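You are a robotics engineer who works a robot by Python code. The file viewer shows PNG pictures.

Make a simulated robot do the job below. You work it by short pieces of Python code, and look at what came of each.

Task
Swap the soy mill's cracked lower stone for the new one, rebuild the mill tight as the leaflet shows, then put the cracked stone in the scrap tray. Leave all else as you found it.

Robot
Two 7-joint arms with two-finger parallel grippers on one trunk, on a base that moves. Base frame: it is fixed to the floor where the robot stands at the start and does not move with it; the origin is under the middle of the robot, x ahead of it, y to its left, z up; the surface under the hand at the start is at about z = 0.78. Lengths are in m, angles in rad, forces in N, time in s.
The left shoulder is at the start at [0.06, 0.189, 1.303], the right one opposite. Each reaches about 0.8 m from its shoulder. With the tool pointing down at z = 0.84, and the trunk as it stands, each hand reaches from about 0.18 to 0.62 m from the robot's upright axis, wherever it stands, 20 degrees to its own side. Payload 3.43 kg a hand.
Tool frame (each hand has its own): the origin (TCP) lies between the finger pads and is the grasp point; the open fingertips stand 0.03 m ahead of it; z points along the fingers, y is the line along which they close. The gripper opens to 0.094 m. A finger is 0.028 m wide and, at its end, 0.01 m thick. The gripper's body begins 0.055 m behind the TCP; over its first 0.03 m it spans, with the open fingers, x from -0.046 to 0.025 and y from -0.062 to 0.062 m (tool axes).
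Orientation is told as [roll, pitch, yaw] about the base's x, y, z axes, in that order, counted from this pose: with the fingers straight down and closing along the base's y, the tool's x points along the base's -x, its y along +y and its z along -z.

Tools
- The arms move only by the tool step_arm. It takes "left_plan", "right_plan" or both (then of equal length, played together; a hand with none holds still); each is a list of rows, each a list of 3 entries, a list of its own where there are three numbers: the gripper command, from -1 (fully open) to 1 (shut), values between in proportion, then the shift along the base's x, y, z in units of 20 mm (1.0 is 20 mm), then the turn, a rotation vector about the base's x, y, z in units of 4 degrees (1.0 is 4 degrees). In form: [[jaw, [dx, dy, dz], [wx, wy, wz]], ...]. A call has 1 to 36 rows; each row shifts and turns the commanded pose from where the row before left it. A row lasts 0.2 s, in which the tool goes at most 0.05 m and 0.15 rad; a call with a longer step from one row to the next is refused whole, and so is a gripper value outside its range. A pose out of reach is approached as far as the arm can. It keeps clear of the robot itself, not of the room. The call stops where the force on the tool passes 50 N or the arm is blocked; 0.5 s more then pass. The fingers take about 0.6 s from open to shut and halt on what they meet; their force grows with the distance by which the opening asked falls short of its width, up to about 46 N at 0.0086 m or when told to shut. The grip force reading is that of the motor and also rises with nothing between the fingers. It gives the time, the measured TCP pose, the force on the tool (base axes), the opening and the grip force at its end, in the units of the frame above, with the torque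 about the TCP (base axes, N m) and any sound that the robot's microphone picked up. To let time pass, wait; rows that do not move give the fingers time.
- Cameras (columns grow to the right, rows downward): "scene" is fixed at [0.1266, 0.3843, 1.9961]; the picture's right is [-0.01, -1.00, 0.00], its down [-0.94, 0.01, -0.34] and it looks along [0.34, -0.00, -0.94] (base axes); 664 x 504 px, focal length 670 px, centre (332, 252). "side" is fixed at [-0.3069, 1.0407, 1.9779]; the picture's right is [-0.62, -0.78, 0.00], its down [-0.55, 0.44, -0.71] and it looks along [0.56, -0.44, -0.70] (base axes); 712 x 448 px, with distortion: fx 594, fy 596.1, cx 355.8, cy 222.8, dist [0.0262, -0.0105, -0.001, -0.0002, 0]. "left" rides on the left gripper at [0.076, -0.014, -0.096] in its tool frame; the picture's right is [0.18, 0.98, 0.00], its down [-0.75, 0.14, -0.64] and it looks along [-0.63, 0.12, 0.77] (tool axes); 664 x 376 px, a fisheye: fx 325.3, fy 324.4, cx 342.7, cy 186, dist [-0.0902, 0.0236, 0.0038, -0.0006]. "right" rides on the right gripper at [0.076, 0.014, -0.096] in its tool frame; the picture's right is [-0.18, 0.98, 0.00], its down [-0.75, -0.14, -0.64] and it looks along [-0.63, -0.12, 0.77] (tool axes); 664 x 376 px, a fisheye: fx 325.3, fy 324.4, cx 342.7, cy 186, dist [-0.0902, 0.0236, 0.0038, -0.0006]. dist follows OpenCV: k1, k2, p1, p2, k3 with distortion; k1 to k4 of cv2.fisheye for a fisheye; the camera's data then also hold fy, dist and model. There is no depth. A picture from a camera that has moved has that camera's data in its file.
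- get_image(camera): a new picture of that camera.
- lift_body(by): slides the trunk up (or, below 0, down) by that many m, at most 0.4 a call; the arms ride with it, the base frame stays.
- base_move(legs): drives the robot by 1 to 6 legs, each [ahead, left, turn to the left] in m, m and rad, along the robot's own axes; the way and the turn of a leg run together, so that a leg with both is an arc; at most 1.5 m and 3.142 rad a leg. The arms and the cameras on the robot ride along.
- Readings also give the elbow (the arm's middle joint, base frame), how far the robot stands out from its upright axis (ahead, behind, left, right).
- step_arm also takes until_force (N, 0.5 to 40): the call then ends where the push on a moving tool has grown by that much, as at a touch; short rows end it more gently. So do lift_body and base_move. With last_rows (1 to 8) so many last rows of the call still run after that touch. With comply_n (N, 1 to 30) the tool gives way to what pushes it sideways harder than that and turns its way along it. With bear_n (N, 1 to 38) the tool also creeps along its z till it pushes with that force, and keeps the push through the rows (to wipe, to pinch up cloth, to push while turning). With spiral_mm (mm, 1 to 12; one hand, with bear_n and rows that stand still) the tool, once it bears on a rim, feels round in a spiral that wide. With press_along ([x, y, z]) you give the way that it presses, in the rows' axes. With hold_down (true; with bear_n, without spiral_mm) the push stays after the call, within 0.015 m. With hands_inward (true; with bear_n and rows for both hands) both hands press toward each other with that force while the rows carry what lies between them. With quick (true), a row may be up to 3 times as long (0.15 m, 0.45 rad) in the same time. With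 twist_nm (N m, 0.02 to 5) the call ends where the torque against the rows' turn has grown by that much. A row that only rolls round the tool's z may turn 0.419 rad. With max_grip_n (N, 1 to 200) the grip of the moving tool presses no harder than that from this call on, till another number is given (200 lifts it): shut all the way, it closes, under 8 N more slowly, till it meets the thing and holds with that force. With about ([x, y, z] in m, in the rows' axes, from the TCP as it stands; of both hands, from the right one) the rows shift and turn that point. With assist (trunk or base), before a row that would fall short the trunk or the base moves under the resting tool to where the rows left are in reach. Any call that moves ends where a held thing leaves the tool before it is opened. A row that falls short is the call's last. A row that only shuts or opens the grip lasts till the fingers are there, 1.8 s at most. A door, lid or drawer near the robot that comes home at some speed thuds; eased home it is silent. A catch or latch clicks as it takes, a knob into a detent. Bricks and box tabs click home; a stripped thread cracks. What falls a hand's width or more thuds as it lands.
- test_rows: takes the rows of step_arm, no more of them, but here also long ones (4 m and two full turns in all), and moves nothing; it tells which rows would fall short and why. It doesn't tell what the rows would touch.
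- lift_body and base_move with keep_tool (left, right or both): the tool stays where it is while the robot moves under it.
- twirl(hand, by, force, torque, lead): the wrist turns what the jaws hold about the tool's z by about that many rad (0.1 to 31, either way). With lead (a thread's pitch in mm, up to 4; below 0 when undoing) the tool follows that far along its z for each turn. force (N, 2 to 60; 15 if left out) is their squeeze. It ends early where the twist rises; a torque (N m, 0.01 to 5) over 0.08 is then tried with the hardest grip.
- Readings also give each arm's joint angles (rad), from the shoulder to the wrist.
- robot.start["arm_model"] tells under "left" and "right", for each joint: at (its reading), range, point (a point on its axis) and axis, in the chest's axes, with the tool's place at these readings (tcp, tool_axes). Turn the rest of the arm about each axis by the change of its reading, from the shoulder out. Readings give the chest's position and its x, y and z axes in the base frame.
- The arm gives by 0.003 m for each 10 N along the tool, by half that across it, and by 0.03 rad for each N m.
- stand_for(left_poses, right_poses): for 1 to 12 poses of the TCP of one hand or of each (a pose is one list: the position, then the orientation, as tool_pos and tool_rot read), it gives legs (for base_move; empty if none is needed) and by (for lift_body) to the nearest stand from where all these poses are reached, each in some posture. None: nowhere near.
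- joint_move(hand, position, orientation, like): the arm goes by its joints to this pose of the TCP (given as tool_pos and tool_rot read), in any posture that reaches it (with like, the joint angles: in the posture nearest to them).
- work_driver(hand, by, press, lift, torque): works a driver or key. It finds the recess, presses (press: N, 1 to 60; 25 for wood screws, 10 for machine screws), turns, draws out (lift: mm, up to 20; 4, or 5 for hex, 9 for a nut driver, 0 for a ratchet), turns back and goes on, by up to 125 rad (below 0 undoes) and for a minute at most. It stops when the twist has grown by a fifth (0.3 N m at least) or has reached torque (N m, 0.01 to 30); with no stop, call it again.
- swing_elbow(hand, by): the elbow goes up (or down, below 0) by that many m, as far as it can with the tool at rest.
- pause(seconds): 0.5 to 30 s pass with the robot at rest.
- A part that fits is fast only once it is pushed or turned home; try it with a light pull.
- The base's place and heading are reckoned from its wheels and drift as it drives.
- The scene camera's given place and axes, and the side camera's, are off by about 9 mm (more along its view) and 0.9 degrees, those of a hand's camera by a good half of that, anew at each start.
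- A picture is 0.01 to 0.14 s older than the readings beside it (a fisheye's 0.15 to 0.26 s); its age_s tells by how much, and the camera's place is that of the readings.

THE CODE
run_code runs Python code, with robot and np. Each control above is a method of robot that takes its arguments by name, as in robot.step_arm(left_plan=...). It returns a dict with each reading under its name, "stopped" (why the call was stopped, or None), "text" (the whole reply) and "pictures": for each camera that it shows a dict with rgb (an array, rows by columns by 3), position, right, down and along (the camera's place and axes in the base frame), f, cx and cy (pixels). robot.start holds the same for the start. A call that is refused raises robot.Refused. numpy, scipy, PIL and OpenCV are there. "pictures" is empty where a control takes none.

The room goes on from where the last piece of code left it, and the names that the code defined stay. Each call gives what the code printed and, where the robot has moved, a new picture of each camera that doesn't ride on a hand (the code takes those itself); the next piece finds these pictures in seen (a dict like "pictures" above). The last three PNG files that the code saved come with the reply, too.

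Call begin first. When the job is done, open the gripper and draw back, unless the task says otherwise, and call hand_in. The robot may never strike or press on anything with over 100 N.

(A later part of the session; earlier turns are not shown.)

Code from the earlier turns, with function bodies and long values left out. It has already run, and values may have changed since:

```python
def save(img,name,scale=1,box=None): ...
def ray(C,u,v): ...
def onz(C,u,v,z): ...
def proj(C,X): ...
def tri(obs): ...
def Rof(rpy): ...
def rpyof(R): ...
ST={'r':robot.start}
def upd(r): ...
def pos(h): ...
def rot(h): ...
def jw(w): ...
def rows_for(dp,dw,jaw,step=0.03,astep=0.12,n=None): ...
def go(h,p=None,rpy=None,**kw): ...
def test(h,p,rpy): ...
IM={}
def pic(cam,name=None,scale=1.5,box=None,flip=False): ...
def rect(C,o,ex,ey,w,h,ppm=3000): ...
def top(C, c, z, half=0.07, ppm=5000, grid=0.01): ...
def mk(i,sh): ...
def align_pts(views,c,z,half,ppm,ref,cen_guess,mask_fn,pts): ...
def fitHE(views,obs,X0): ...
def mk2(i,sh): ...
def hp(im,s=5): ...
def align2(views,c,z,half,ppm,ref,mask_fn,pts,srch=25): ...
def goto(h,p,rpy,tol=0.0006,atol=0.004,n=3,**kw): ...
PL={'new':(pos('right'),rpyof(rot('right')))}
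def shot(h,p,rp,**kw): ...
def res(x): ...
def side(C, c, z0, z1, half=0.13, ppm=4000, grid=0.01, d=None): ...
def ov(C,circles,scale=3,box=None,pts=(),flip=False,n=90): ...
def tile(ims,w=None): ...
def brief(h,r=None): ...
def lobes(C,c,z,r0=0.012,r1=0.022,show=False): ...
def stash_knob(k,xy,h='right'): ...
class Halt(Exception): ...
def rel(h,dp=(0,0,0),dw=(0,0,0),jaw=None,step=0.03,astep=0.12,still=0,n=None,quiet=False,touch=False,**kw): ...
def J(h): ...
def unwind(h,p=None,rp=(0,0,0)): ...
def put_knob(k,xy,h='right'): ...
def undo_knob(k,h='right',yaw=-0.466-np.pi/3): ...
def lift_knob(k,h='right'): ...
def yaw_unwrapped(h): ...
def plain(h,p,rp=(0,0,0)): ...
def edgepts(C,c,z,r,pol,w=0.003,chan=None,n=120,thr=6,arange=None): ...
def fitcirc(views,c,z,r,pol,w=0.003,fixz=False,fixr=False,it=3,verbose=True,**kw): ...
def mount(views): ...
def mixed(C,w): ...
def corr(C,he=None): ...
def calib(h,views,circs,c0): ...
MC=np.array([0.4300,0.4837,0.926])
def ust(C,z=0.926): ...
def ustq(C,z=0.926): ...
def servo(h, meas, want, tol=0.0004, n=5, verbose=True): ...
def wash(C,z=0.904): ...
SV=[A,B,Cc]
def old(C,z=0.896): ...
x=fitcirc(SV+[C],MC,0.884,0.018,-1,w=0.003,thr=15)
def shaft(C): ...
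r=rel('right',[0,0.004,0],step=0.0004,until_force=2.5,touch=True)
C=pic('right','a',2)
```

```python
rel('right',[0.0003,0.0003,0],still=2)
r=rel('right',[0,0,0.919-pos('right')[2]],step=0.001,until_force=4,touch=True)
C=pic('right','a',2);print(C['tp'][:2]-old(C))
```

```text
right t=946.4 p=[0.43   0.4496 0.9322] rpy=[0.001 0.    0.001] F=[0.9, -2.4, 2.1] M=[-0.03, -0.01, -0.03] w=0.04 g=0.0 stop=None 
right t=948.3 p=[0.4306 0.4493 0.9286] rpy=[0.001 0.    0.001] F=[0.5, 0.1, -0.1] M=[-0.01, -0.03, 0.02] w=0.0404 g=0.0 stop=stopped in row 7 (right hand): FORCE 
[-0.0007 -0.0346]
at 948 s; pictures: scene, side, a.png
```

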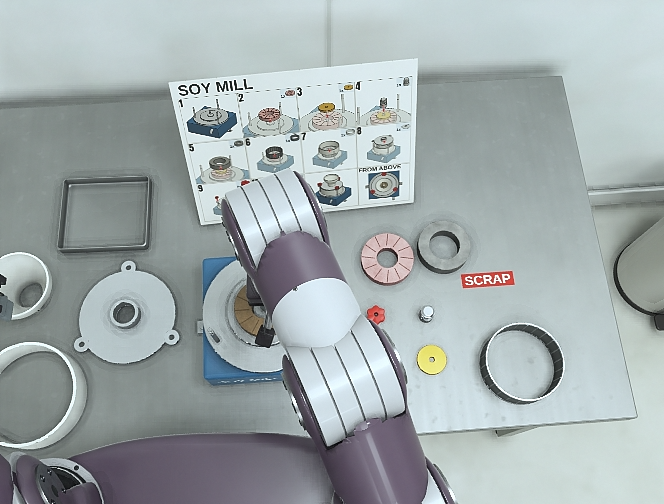

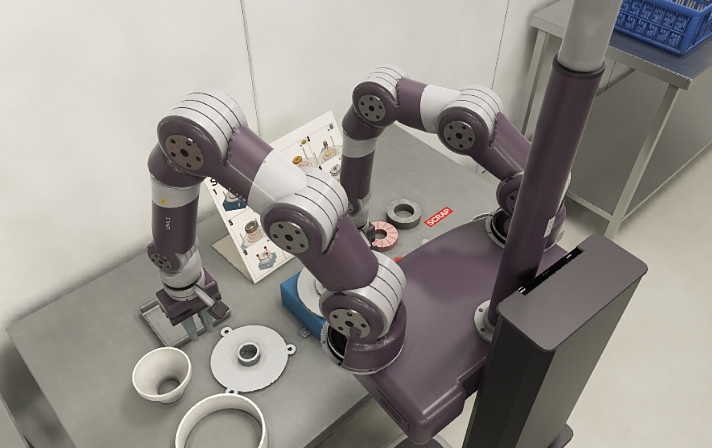

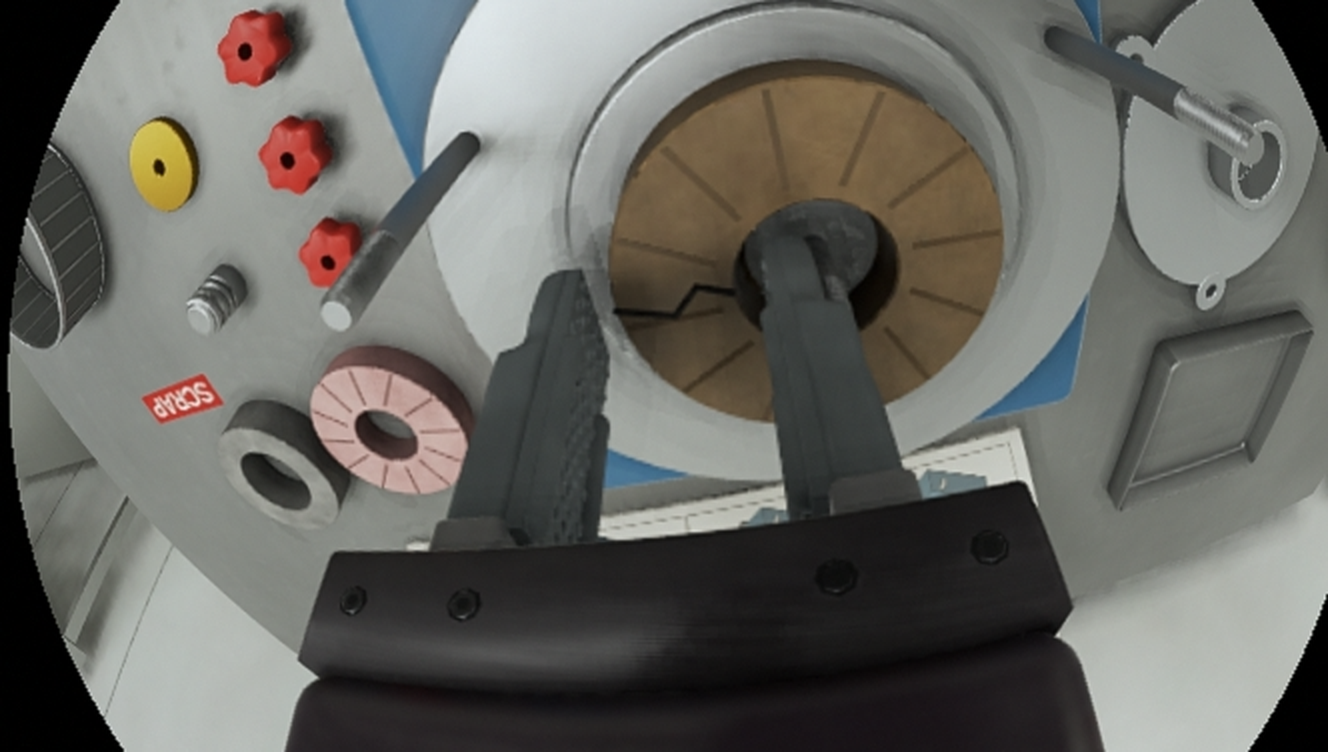

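```python
rel('right',[0,-0.001,0.002],still=1,quiet=True)
rel('right',[0,0,0.07],step=0.01,quiet=True)
go('right',[0.53,0.27,1.0],[0,0,0],quiet=True,jaw=-1)
go('right',[0.55,0.27,0.90],[0,0,np.pi/2],quiet=True,still=2)
C=pic('right')
def pink(C,c,z=0.80,verbose=False):
    x=fitcirc([C],c,z,0.0205,1,w=0.005,fixz=True,verbose=verbose,chan=[1,-0.5,0],thr=3);return x[:2]
NSc=pink(C,[0.55,0.259],verbose=True);print(NSc)
goto('right',[NSc[0],NSc[1]+0.014+0.0235,0.84],[0,0,np.pi/2],step=0.015,still=1)
servo('right',lambda C:pink(C,NSc),[0,0.0375],tol=0.0006,n=3)
r=rel('right',[0,0,0.812-pos('right')[2]],step=0.002,until_force=3,touch=True)
C=pic('right','a',2);print(C['tp'][:2]-pink(C,NSc))
```

```text
circle [0.5496 0.258  0.8    0.0202] n [120] mad 0.15
[0.5496 0.258 ]
right t=959.7 p=[0.5497 0.2938 0.8409] rpy=[-0.001  0.002  1.573] F=[-0.6, 0.1, 0.7] M=[0.02, 0.0, -0.02] w=0.094 g=0.2 stop=None 
servo err [0.5 1.2] z 0.8409
servo err [ 0.6 -0.6] z 0.841
servo err [-0.3  0. ] z 0.8405
right t=964.5 p=[0.5508 0.2962 0.8122] rpy=[0.    0.002 1.573] F=[-0.4, 0.2, 0.7] M=[-0.03, -0.02, 0.02] w=0.094 g=0.0 stop=None 
[0.0006 0.0379]
at 965 s; pictures: scene, side, a.png
```

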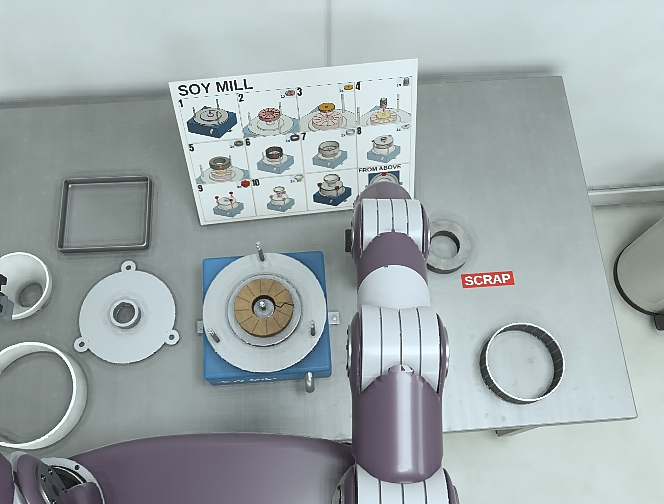

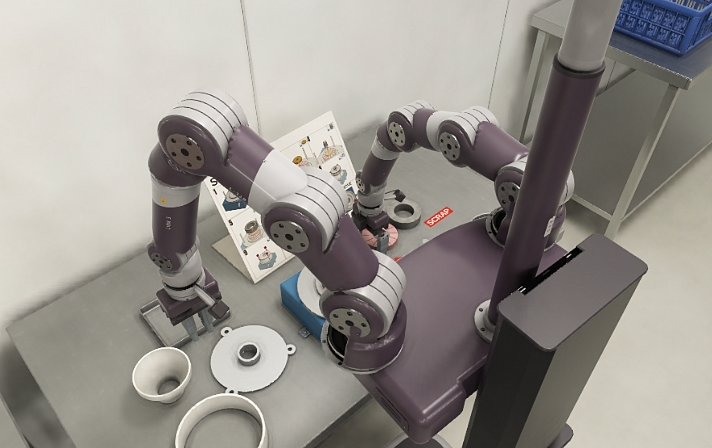

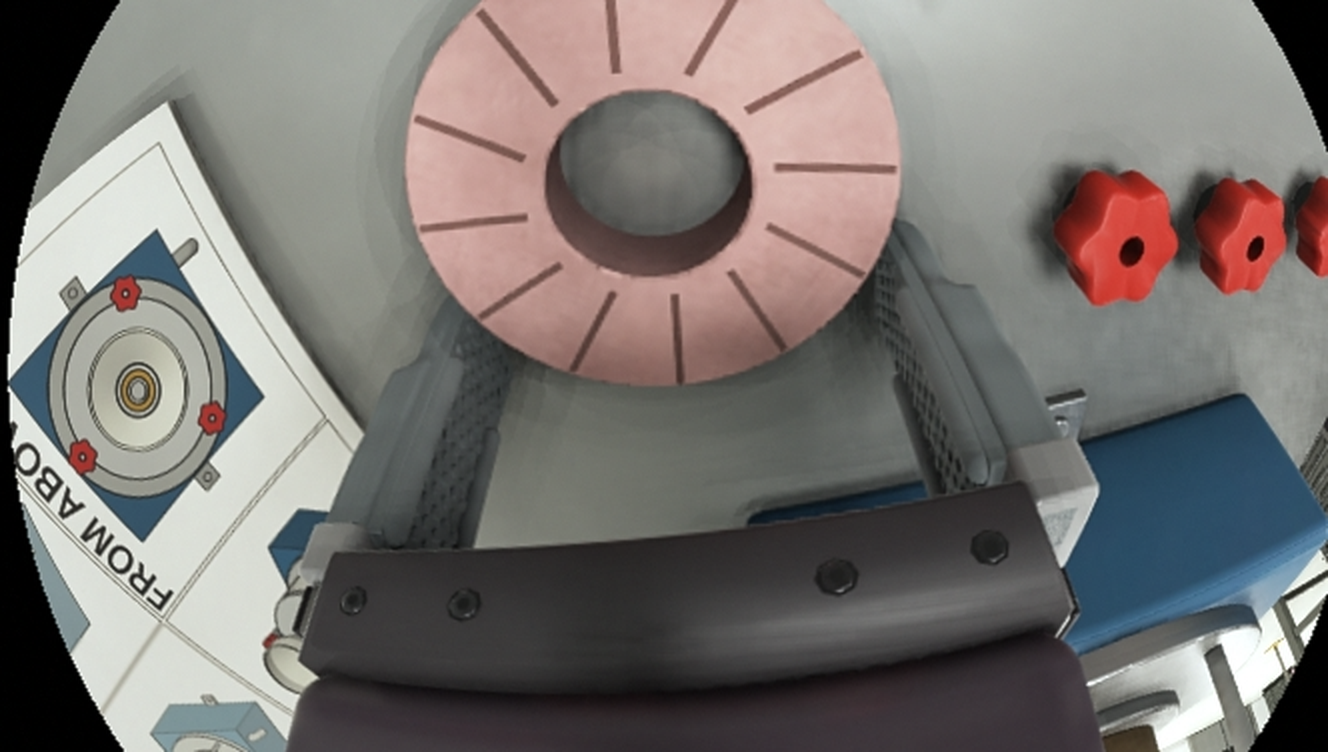

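```python
r=rel('right',[0,-0.008,0],step=0.001,until_force=6,touch=True,still=1)
C=pic('right');NSc=pink(C,NSc);print(C['tp'][:2]-NSc)
rel('right',jaw=jw(0.086),still=4,max_grip_n=40)
C=pic('right','a',1.5);NSc=pink(C,NSc);print(C['tp'][:2]-NSc)
```

```text
right t=966.5 p=[0.5503 0.2873 0.8134] rpy=[-0.001  0.002  1.573] F=[-0.3, -0.4, -0.1] M=[0.01, 0.01, -0.02] w=0.094 g=0.1 stop=None 
[0.0005 0.0287]
right t=968.1 p=[0.5503 0.2877 0.8135] rpy=[-0.008 -0.001  1.572] F=[-1.9, 0.0, 4.1] M=[-0.14, -0.24, -0.13] w=0.0923 g=27.3 stop=None 
[-0.      0.0287]
at 968 s; pictures: scene, side, a.png
```

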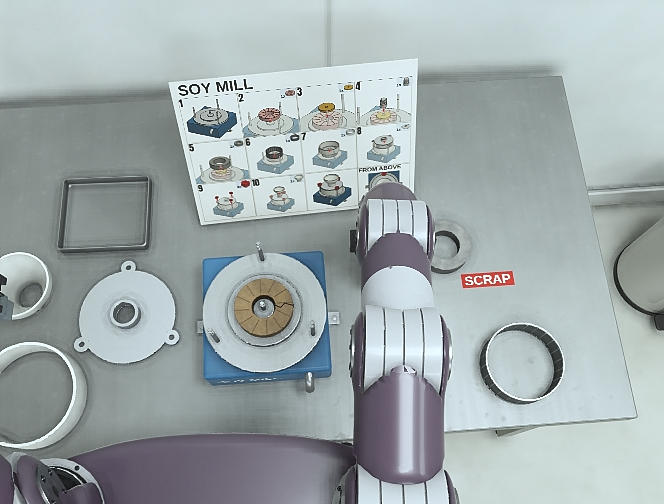

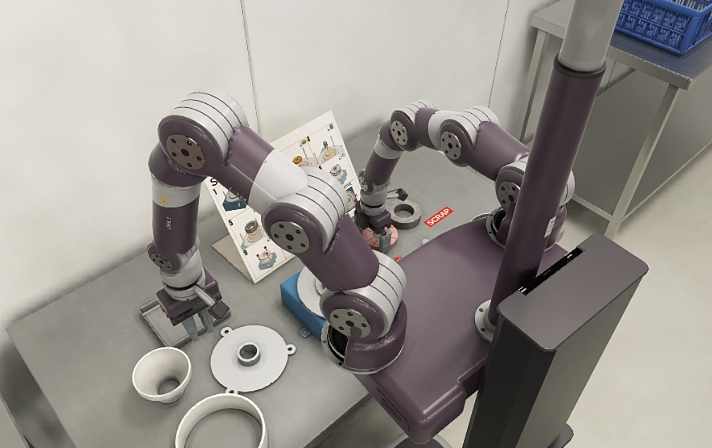

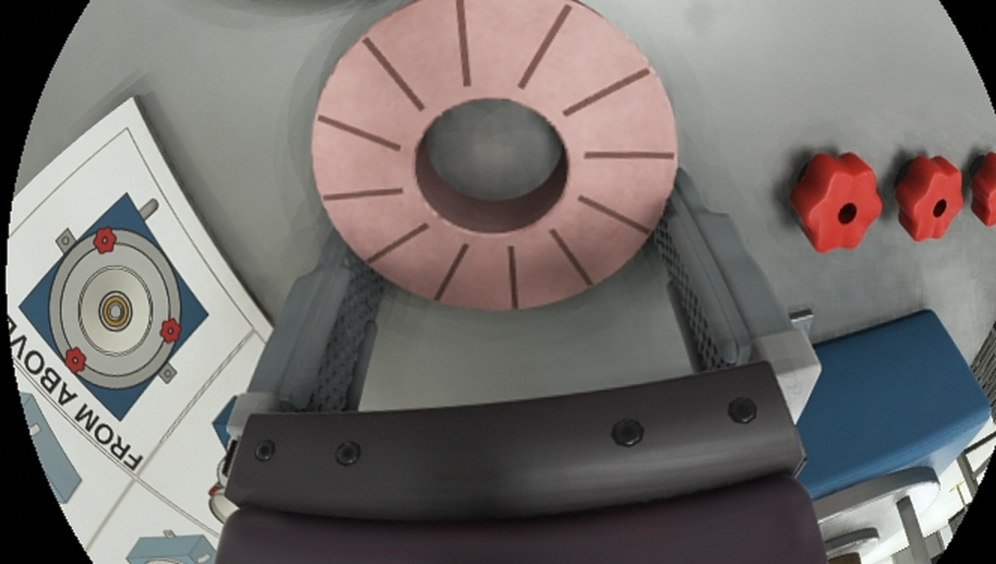

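```python
rel('right',jaw=1,still=3,max_grip_n=42)
A=pic('right')
rel('right',[0,0,0.006],step=0.002,still=3)
B=pic('right')
r=upd(robot.pause(seconds=8));brief('right')
Cc=pic('right','a',1.5)
for C in(A,B,Cc):
    Rt=C['tR'];x=fitcirc([C],NSc,C['tp'][2]-0.0125,0.0205,1,fixz=True,verbose=False,chan=[1,-.5,0],thr=3);print(Rt.T@(x[:3]-C['tp']),x[3])
d=np.abs(A['rgb'].astype(int)-Cc['rgb']).clip(0,80)*3;save(d,'b.png',1.5)
```

```text
right t=969.1 p=[0.5503 0.2877 0.8136] rpy=[-0.003  0.003  1.569] F=[-0.2, 0.5, 6.2] M=[-0.01, 0.33, -0.11] w=0.0905 g=45.5 stop=None 
right t=970.4 p=[0.5509 0.2865 0.8173] rpy=[-0.002 -0.002  1.573] F=[0.6, -0.4, -4.0] M=[0.09, 0.03, -0.04] w=0.0904 g=45.6 stop=None 
right t=978.4 p=[0.5508 0.2866 0.8172] rpy=[-0.002 -0.002  1.574] F=[0.0, -0.6, -3.2] M=[0.09, 0.01, 0.0] w=0.0904 g=44.9 stop=None 
[0.0312 0.0004 0.0126] 0.020332830807842428
[0.0313 0.0004 0.0124] 0.02032939490068544
[0.0314 0.0004 0.0124] 0.020336432850005835
at 978 s; pictures: scene, side, a.png, b.png
```

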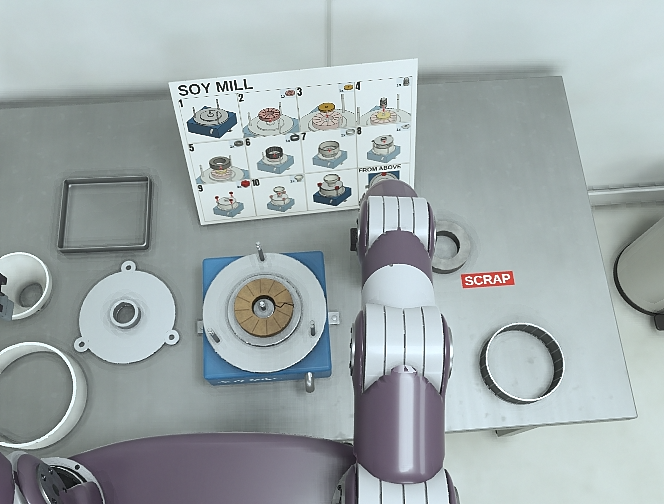

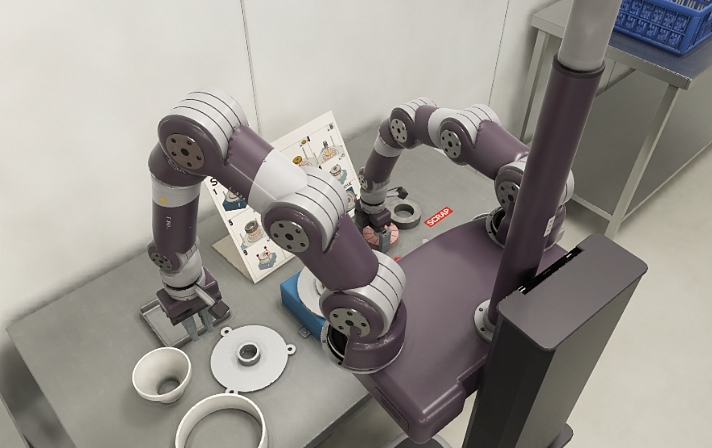

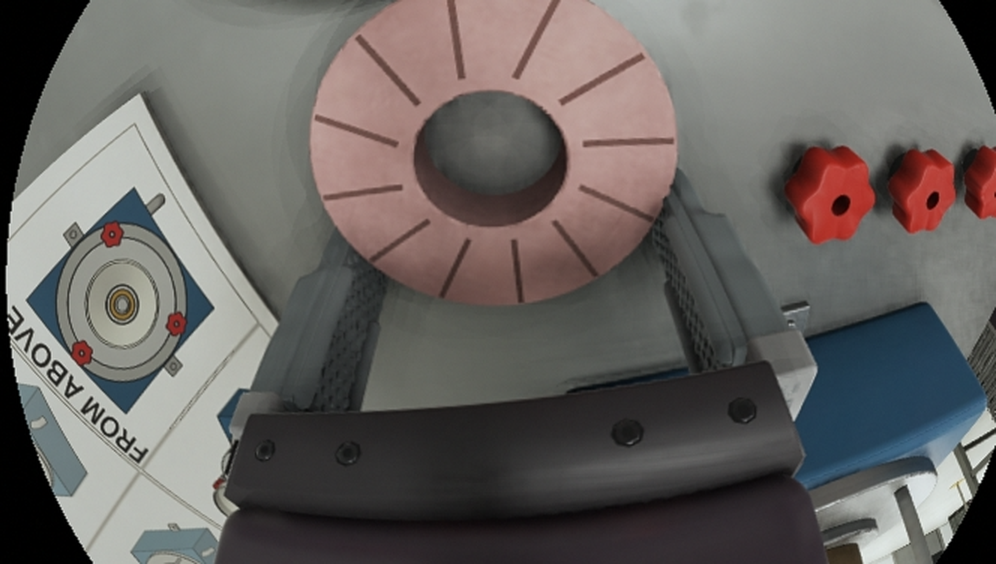

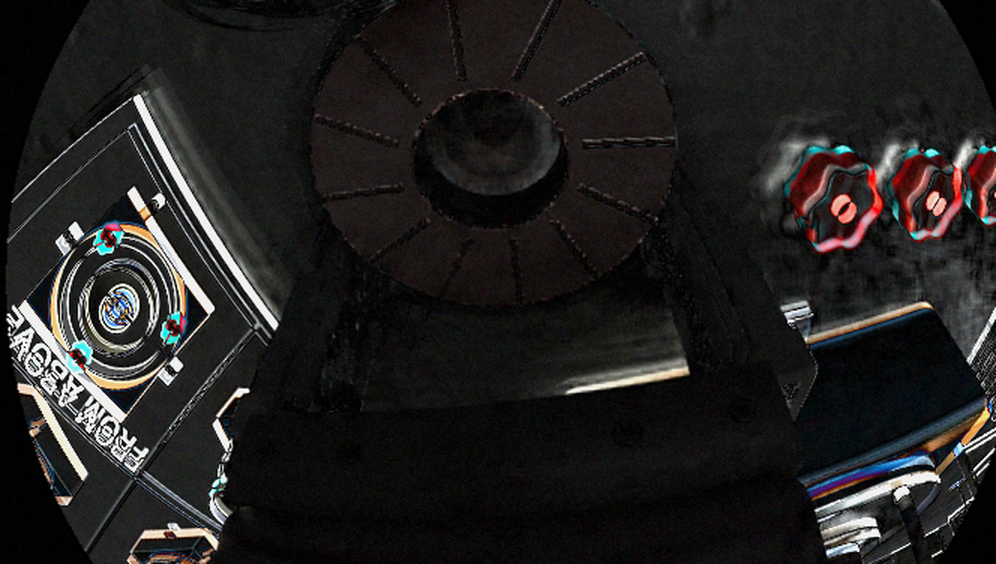

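```python
def inhand(C,c,zoff=0.0125,chan=[1,-.5,0],pol=1):
    Rt=C['tR'];c=(C['tp']+Rt@np.array([0.031,0,0]));x=fitcirc([C],c,C['tp'][2]-zoff,0.0205,pol,fixz=True,verbose=False,chan=chan,thr=3);return np.r_[Rt.T@(x[:3]-C['tp']),x[3]]
for i in range(3):
    rel('right',[0,0,0.02],n=1,quiet=True);rel('right',[0,0,-0.02],n=1,quiet=True)
    rel('right',[0,0.02,0],n=1,quiet=True);rel('right',[0,-0.02,0],n=1,quiet=True)
    print(inhand(pic('right'),NSc),ST['r']['right_grip_width'])
rel('right',dw=[0,0,-0.3],astep=0.12,quiet=True);rel('right',dw=[0,0,0.3],astep=0.12,quiet=True)
r=upd(robot.pause(seconds=20));brief('right')
D2=pic('right');print(inhand(D2,NSc))
d=np.abs(D2['rgb'].astype(int)-Cc['rgb']).clip(0,80)*3;save(d,'b.png',1.5)
```

```text
[0.0314 0.0004 0.0124 0.0203] 0.0904
[0.0315 0.0004 0.0124 0.0203] 0.0906
[0.0315 0.0004 0.0124 0.0204] 0.0906
right t=1008.9 p=[0.5497 0.2877 0.8189] rpy=[-0.005 -0.001  1.57 ] F=[0.0, -0.8, -2.6] M=[0.08, 0.0, 0.0] w=0.0906 g=44.8 stop=None 
[0.0317 0.0004 0.0125 0.0204]
at 1009 s; pictures: scene, side, b.png
```

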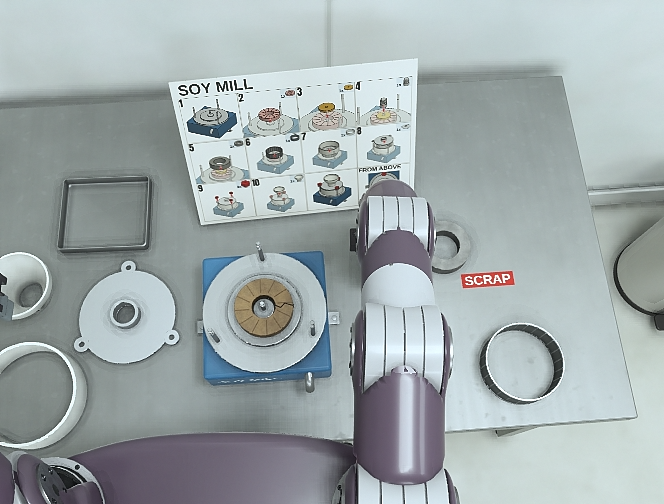

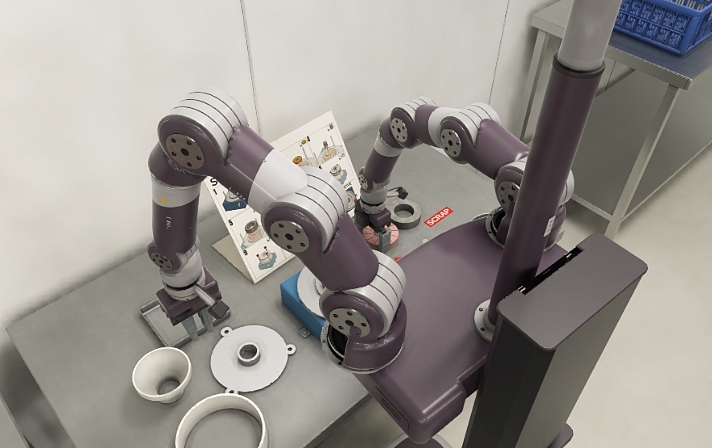

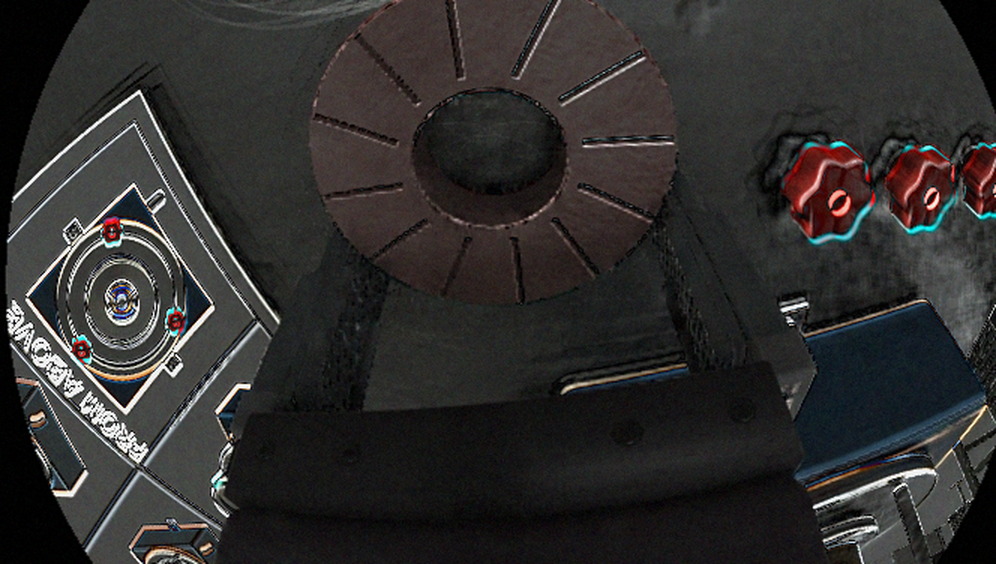

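```python
r=rel('right',[0,0,-0.012],step=0.001,until_force=3.5,touch=True)
if not r['stopped']: raise Halt('no touch')
rel('right',jaw=-1,still=3)
rel('right',[0,0.006,0],step=0.002,quiet=True)
rel('right',[0,0,0.06],step=0.01,quiet=True)
NSc=pink(pic('right'),NSc);print(NSc)
go('left',[0.40,0.96,1.10],[0,0,0],quiet=True)
go('right',[0.50,0.30,1.01],[0,0,0],quiet=True)
go('right',[MC[0]+0.0375,MC[1]-0.001,1.0],[0,0,0],quiet=True)
test('right',[0.32,0.69,0.812],[0,0,0])
goto('right',[MC[0]+0.0375,MC[1]-0.001,0.94],[0,0,0],step=0.015,still=1)
servo('right',old,[0.0375,0.0],tol=0.0007,n=3)
r=rel('right',[0,0,-0.04],step=0.002,until_force=3,touch=True)
C=pic('right','a',2);print(C['tp'][:2]-old(C))
```

```text
right t=1011.3 p=[0.5517 0.2882 0.8124] rpy=[-0.004  0.     1.57 ] F=[-0.2, -0.5, -2.7] M=[0.06, 0.0, 0.0] w=0.0901 g=44.7 stop=stopped in row 9 (right hand): FORCE 
right t=1012.2 p=[0.5517 0.2877 0.8125] rpy=[-0.004  0.     1.57 ] F=[-0.3, 0.1, 1.7] M=[-0.01, -0.01, 0.0] w=0.0937 g=0.1 stop=None 
[0.5487 0.2567]
every row is in reach
right t=1024.9 p=[0.468  0.482  0.9407] rpy=[ 0.002 -0.004 -0.005] F=[0.4, 0.3, -0.2] M=[0.04, -0.01, 0.01] w=0.0937 g=0.1 stop=None 
servo err [0.7 0.4] z 0.9407
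servo err [0.4 0.2] z 0.9406
right t=1029.9 p=[0.4681 0.4825 0.9084] rpy=[ 0.002 -0.002 -0.005] F=[0.3, -0.5, 0.0] M=[0.0, -0.02, 0.02] w=0.0937 g=0.1 stop=stopped in row 18 (right hand): FORCE 
[0.0377 0.0006]
at 1030 s; pictures: scene, side, a.png
```

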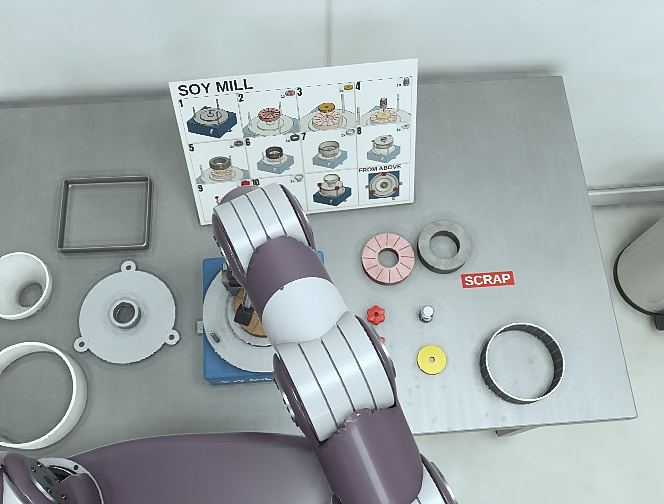

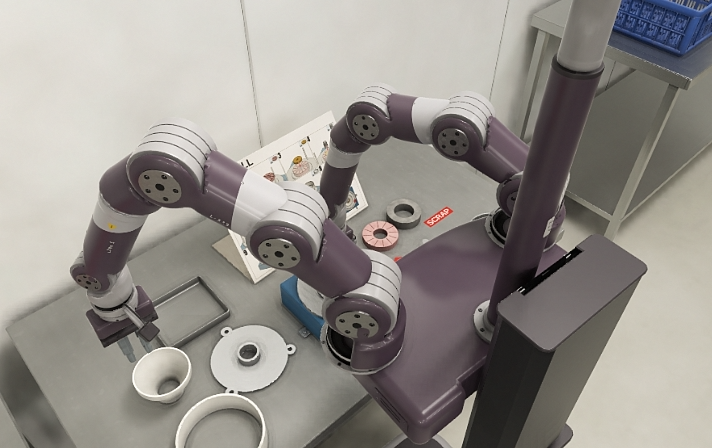

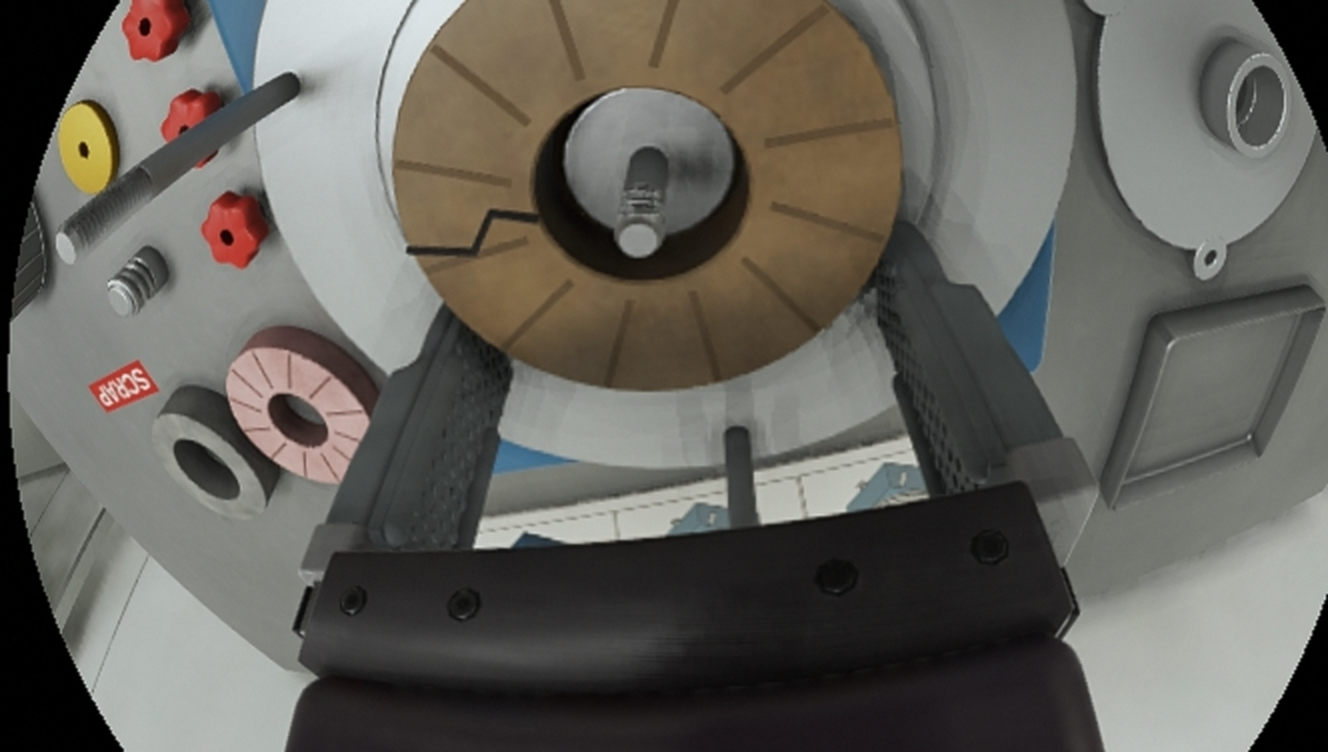

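```python
rel('right',[0,0.0003,0.0015],still=1)
r=rel('right',[-0.013,0,0],step=0.001,until_force=7,touch=True,still=1)
C=pic('right');print(C['tp'][:2]-old(C))
rel('right',jaw=jw(0.085),still=4,max_grip_n=200)
C=pic('right');print(C['tp'][:2]-old(C))
rel('right',[0.0007,0,0],still=2)
PL['old_in']=(pos('right'),rpyof(rot('right')))
IM['old_in']=pic('right')
rel('right',[0,0,0.004],step=0.001,until_force=9,still=3)
C=pic('right','a',2);print(inhand(C,None,chan=None,pol=0),inhand(IM['old_in'],None,chan=None,pol=0))
```

```text
right t=1030.4 p=[0.4672 0.4835 0.9094] rpy=[ 0.002 -0.004 -0.005] F=[-0.1, 0.1, -0.4] M=[-0.04, 0.03, -0.03] w=0.0937 g=0.1 stop=None 
right t=1033.4 p=[0.4547 0.4821 0.9091] rpy=[ 0.002 -0.004 -0.005] F=[0.3, -0.6, 0.2] M=[-0.02, 0.02, 0.02] w=0.0937 g=0.1 stop=None 
[0.025  0.0001]
right t=1034.8 p=[0.4545 0.4821 0.9091] rpy=[ 0.002 -0.002 -0.003] F=[0.7, -0.3, -0.4] M=[-0.04, -0.05, 0.01] w=0.0933 g=37.9 stop=None 
[0.0247 0.0001]
right t=1035.5 p=[0.4559 0.4829 0.91  ] rpy=[ 0.002 -0.002 -0.005] F=[-0.9, -0.4, 0.2] M=[-0.14, 0.09, -0.01] w=0.0932 g=38.0 stop=None 
right t=1037.1 p=[0.4552 0.4824 0.9123] rpy=[ 0.001 -0.004 -0.005] F=[0.0, -0.3, -3.2] M=[0.01, -0.05, 0.0] w=0.0932 g=38.4 stop=None 
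[0.0304 0.0001 0.0124 0.0195] [0.0287 0.0001 0.0124 0.0196]
at 1037 s; pictures: scene, side, a.png
```

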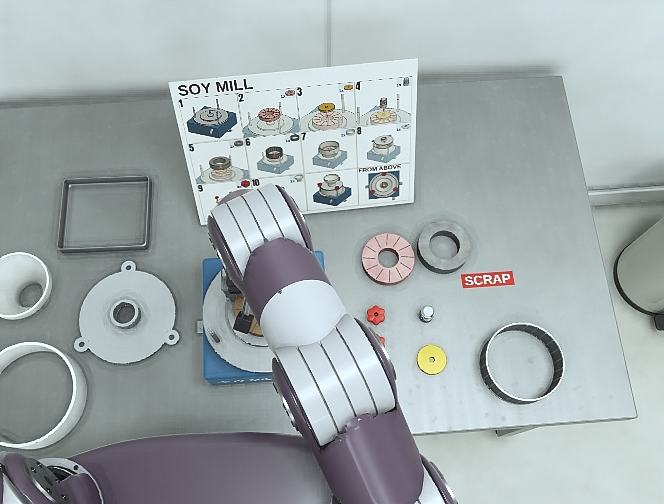

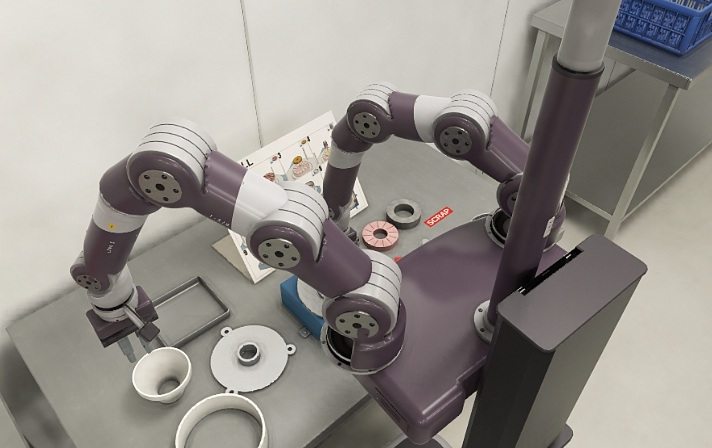

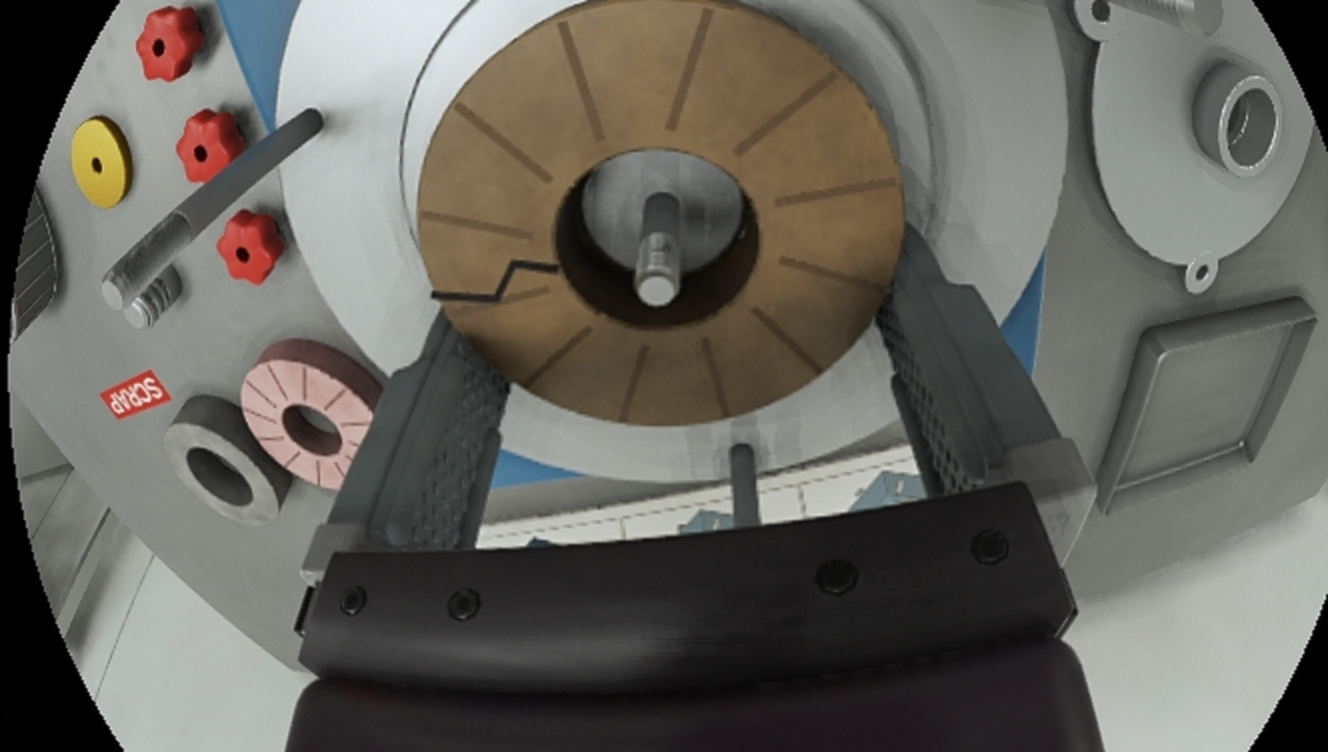

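```python
def inhand(C,x0=0.025,zoff=0.0125,chan=None,pol=1):
    Rt=C['tR'];c=(C['tp']+Rt@np.array([x0,0,0]));x=fitcirc([C],c,C['tp'][2]-zoff,0.0205,pol,w=0.004,fixz=True,verbose=False,chan=chan,thr=3);return np.r_[Rt.T@(x[:3]-C['tp']),x[3]]
ch=[1,0,-1]
print(inhand(IM['old_in'],chan=ch),inhand(C,chan=ch))
rel('right',[0,0,0.012],step=0.001,until_force=5,still=2)
C=pic('right');print(inhand(C,chan=ch))
rel('right',[0,0,0.035],step=0.003,until_force=5,still=2)
C=pic('right','a',1.5);print(inhand(C,chan=ch))
```

```text
[ 0.0252 -0.0001  0.0124  0.0206] [ 0.0253 -0.0001  0.0124  0.0207]
right t=1040.1 p=[0.4551 0.4818 0.9248] rpy=[ 0.001 -0.004 -0.005] F=[-0.7, 0.5, -2.4] M=[0.03, -0.07, 0.0] w=0.0932 g=38.1 stop=None 
[ 0.0253 -0.0001  0.0124  0.0206]
right t=1043.1 p=[0.4546 0.4825 0.9611] rpy=[ 0.001 -0.004 -0.005] F=[0.3, 0.2, -3.3] M=[0.04, -0.06, -0.01] w=0.0932 g=38.0 stop=None 
[ 0.0253 -0.0002  0.0124  0.0206]
at 1043 s; pictures: scene, side, a.png
```

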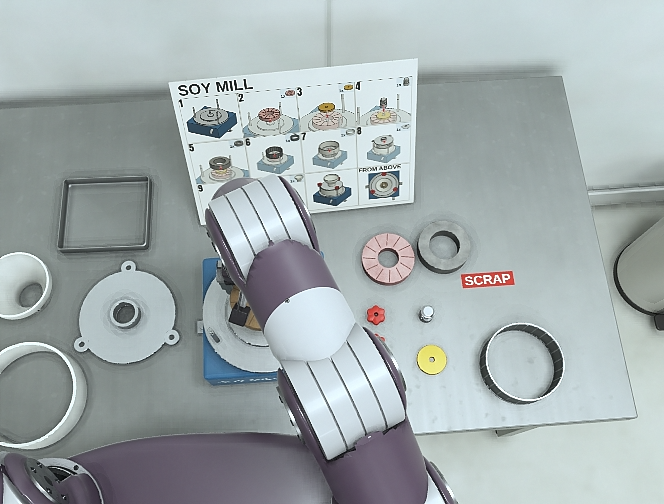

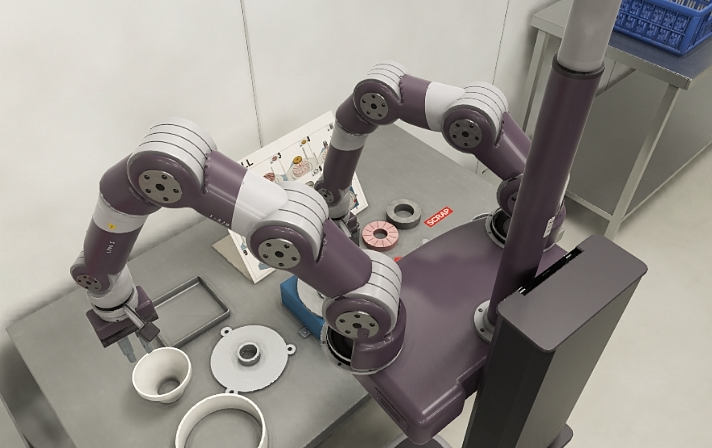

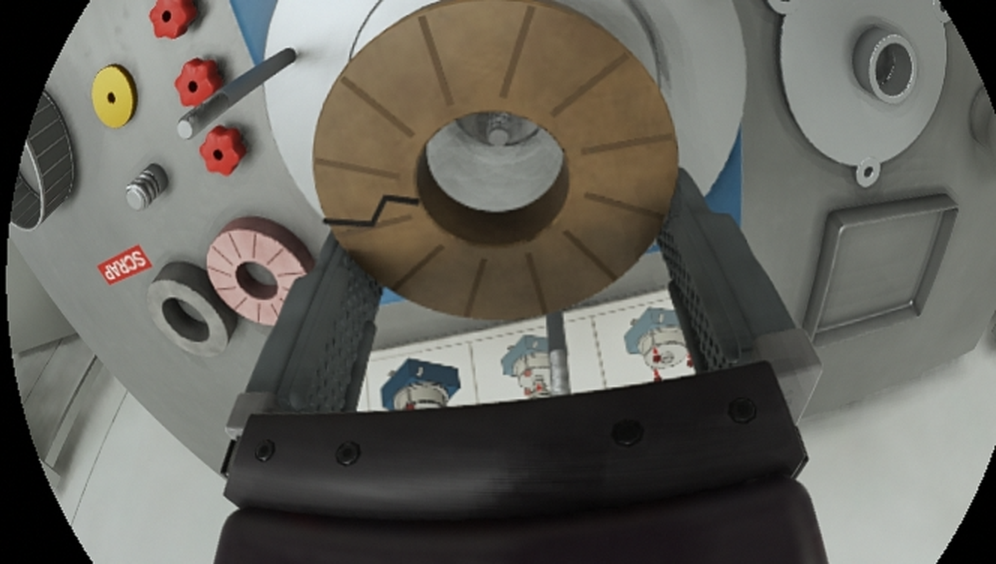

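```python
rel('right',[0,0,0.04],step=0.01,quiet=True)
go('right',[0.34,0.69,1.0],[0,0,0],step=0.015,quiet=True)
goto('right',[0.315,0.69,0.83],[0,0,0],step=0.015)
C=pic('right','a',1.5);print(inhand(C,chan=ch))
r=rel('right',[0,0,-0.025],step=0.002,until_force=3.5,touch=True)
if not r['stopped']: raise Halt('no touch')
rel('right',jaw=-1,still=3)
rel('right',[0.010,0,0],step=0.002,until_force=5)
rel('right',[0,0,0.06],step=0.01,quiet=True)
C=pic('right','b',1.5);OSc=fitcirc([C],[0.29,0.69],0.80,0.0205,1,w=0.005,fixz=True,chan=ch,thr=3)
go('right',[0.35,0.66,1.01],[0,0,0],quiet=True)
```

```text
right t=1052.3 p=[0.3146 0.6902 0.8299] rpy=[ 0.003 -0.009  0.001] F=[-0.2, 0.4, -3.9] M=[0.02, -0.07, 0.02] w=0.0932 g=38.0 stop=None 
[ 0.0254 -0.0001  0.0123  0.0206]
right t=1055.2 p=[0.316  0.69   0.8115] rpy=[-0.003 -0.005  0.002] F=[-1.3, 0.9, -2.9] M=[0.03, -0.1, -0.05] w=0.0932 g=37.8 stop=stopped in row 12 (right hand): FORCE 
right t=1056.2 p=[0.3159 0.6899 0.8116] rpy=[-0.003 -0.004  0.002] F=[0.8, -0.2, 0.3] M=[0.01, 0.0, 0.01] w=0.0941 g=0.0 stop=None 
right t=1057.6 p=[0.3243 0.6906 0.8119] rpy=[-0.005 -0.004  0.002] F=[0.4, -0.5, 0.1] M=[0.0, 0.01, 0.0] w=0.0941 g=0.1 stop=None 
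circle [0.2906 0.6913 0.8    0.0207] n [120] mad 0.17
at 1061 s; pictures: scene, side, a.png, b.png
```

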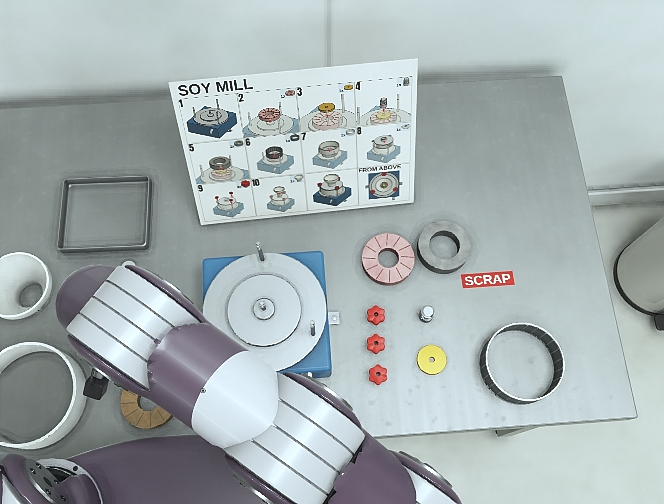

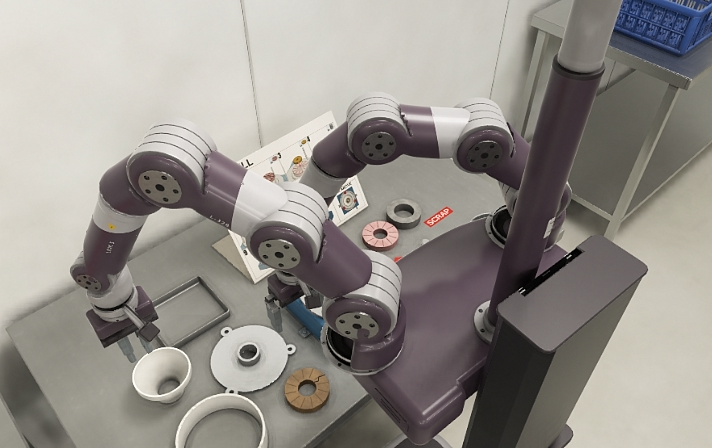

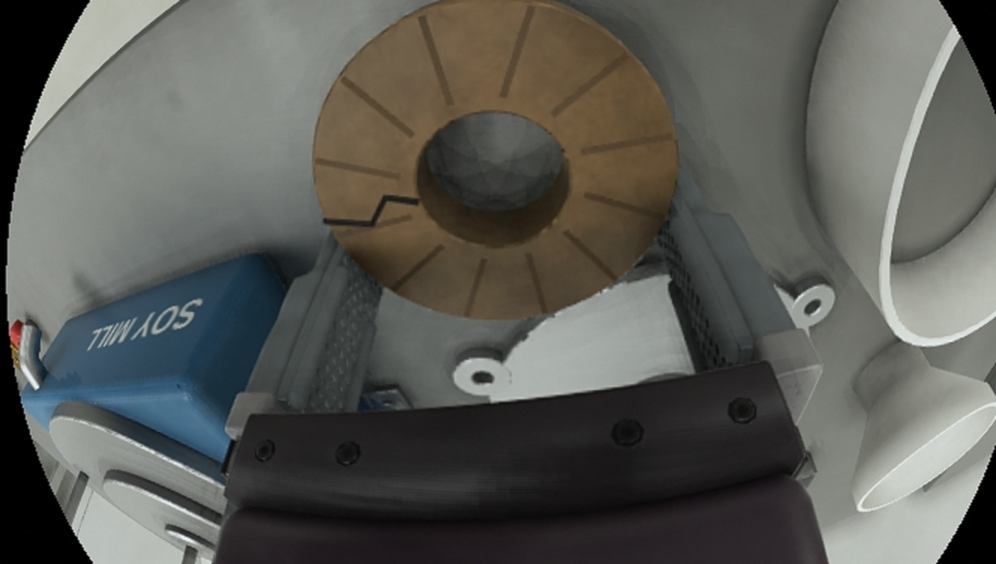

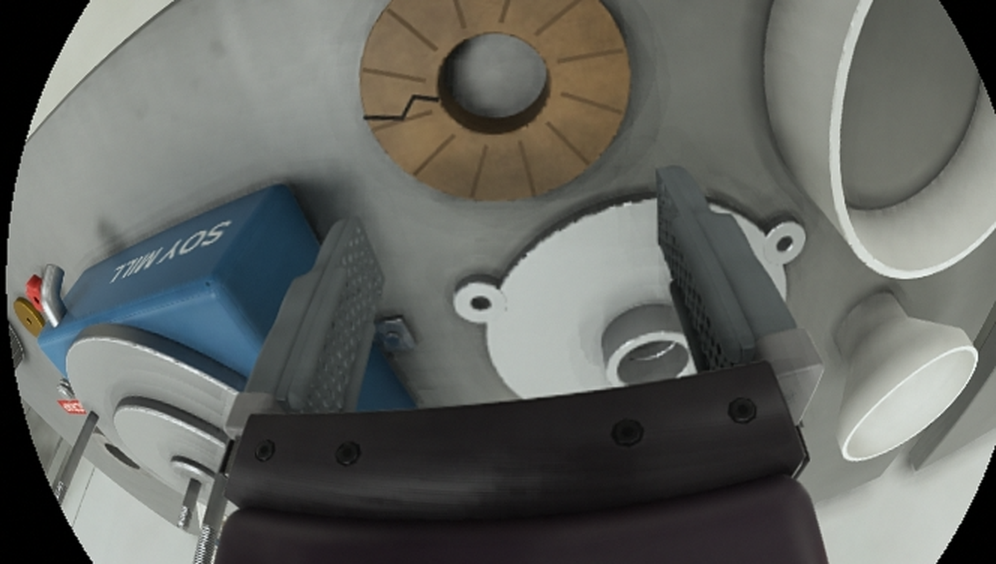

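```python
go('right',[0.45,0.484,1.01],[0,0,0],quiet=True)
A=shot('right',[0.455,0.484,0.965],[0,0,0]);save(A['rgb'][::-1,::-1],'a.png',2);IM['hub']=A
print(shaft(A),fitcirc([A],MC,0.883,0.018,0,w=0.002,fixz=True))
go('right',[0.455,0.484,1.01],[0,0,0],quiet=True)
go('right',[0.53,0.29,1.01],[0,0,0],quiet=True)
go('right',[NSc[0],NSc[1]+0.036,0.90],[0,0,np.pi/2],quiet=True)
goto('right',[NSc[0],NSc[1]+0.036,0.84],[0,0,np.pi/2],step=0.015,still=1)
servo('right',lambda C:pink(C,NSc),[0,0.036],tol=0.0007,n=3)
r=rel('right',[0,0,-0.035],step=0.002,until_force=3,touch=True)
rel('right',[0,0,0.0015],still=1)
r=rel('right',[0,-0.0135,0],step=0.001,until_force=7,touch=True,still=1)
C=pic('right');NSc=pink(C,NSc);print(C['tp'][:2]-NSc)
rel('right',jaw=jw(0.085),still=4)
chp=[1,-.5,0]
C=pic('right');print(inhand(C,chan=chp))
rel('right',[0,0,0.005],step=0.001,still=3)
C=pic('right','b',1.5);print(inhand(C,chan=chp))
```

```text
circle [0.4288 0.4829 0.883  0.0178] n [120] mad 0.16
[0.4293 0.4828] [0.4288 0.4829 0.883  0.0178]
right t=1073.1 p=[0.5481 0.2927 0.8405] rpy=[-0.006 -0.006  1.569] F=[0.8, 0.9, 0.2] M=[0.01, -0.03, -0.02] w=0.0941 g=0.1 stop=None 
servo err [2.  0.4] z 0.8405
servo err [-0.6 -0.5] z 0.8384
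right t=1078.0 p=[0.5498 0.2918 0.8109] rpy=[ 0.    -0.006  1.569] F=[-0.6, 0.3, -0.5] M=[-0.01, -0.01, 0.02] w=0.0941 g=0.1 stop=stopped in row 18 (right hand): FORCE 
right t=1078.6 p=[0.5501 0.2932 0.8126] rpy=[-0.001 -0.006  1.569] F=[0.6, 0.1, 0.4] M=[-0.01, -0.03, -0.03] w=0.0941 g=0.0 stop=None 
right t=1081.8 p=[0.5488 0.2781 0.8118] rpy=[-0.001 -0.006  1.569] F=[0.0, 0.3, 0.1] M=[0.04, 0.07, -0.04] w=0.0941 g=0.1 stop=None 
[-0.      0.0259]
right t=1083.2 p=[0.5486 0.2777 0.8118] rpy=[ 0.    -0.004  1.569] F=[-0.1, -0.3, 1.7] M=[-0.1, -0.16, -0.07] w=0.0932 g=41.7 stop=None 
[ 0.0256 -0.0001  0.0124  0.0205]
right t=1084.9 p=[0.5502 0.2792 0.8162] rpy=[ 0.001 -0.006  1.569] F=[-1.0, 1.2, -3.4] M=[0.08, 0.0, 0.01] w=0.0932 g=42.1 stop=None 
[ 0.0256 -0.0001  0.0123  0.0205]
at 1085 s; pictures: scene, side, a.png, b.png
```

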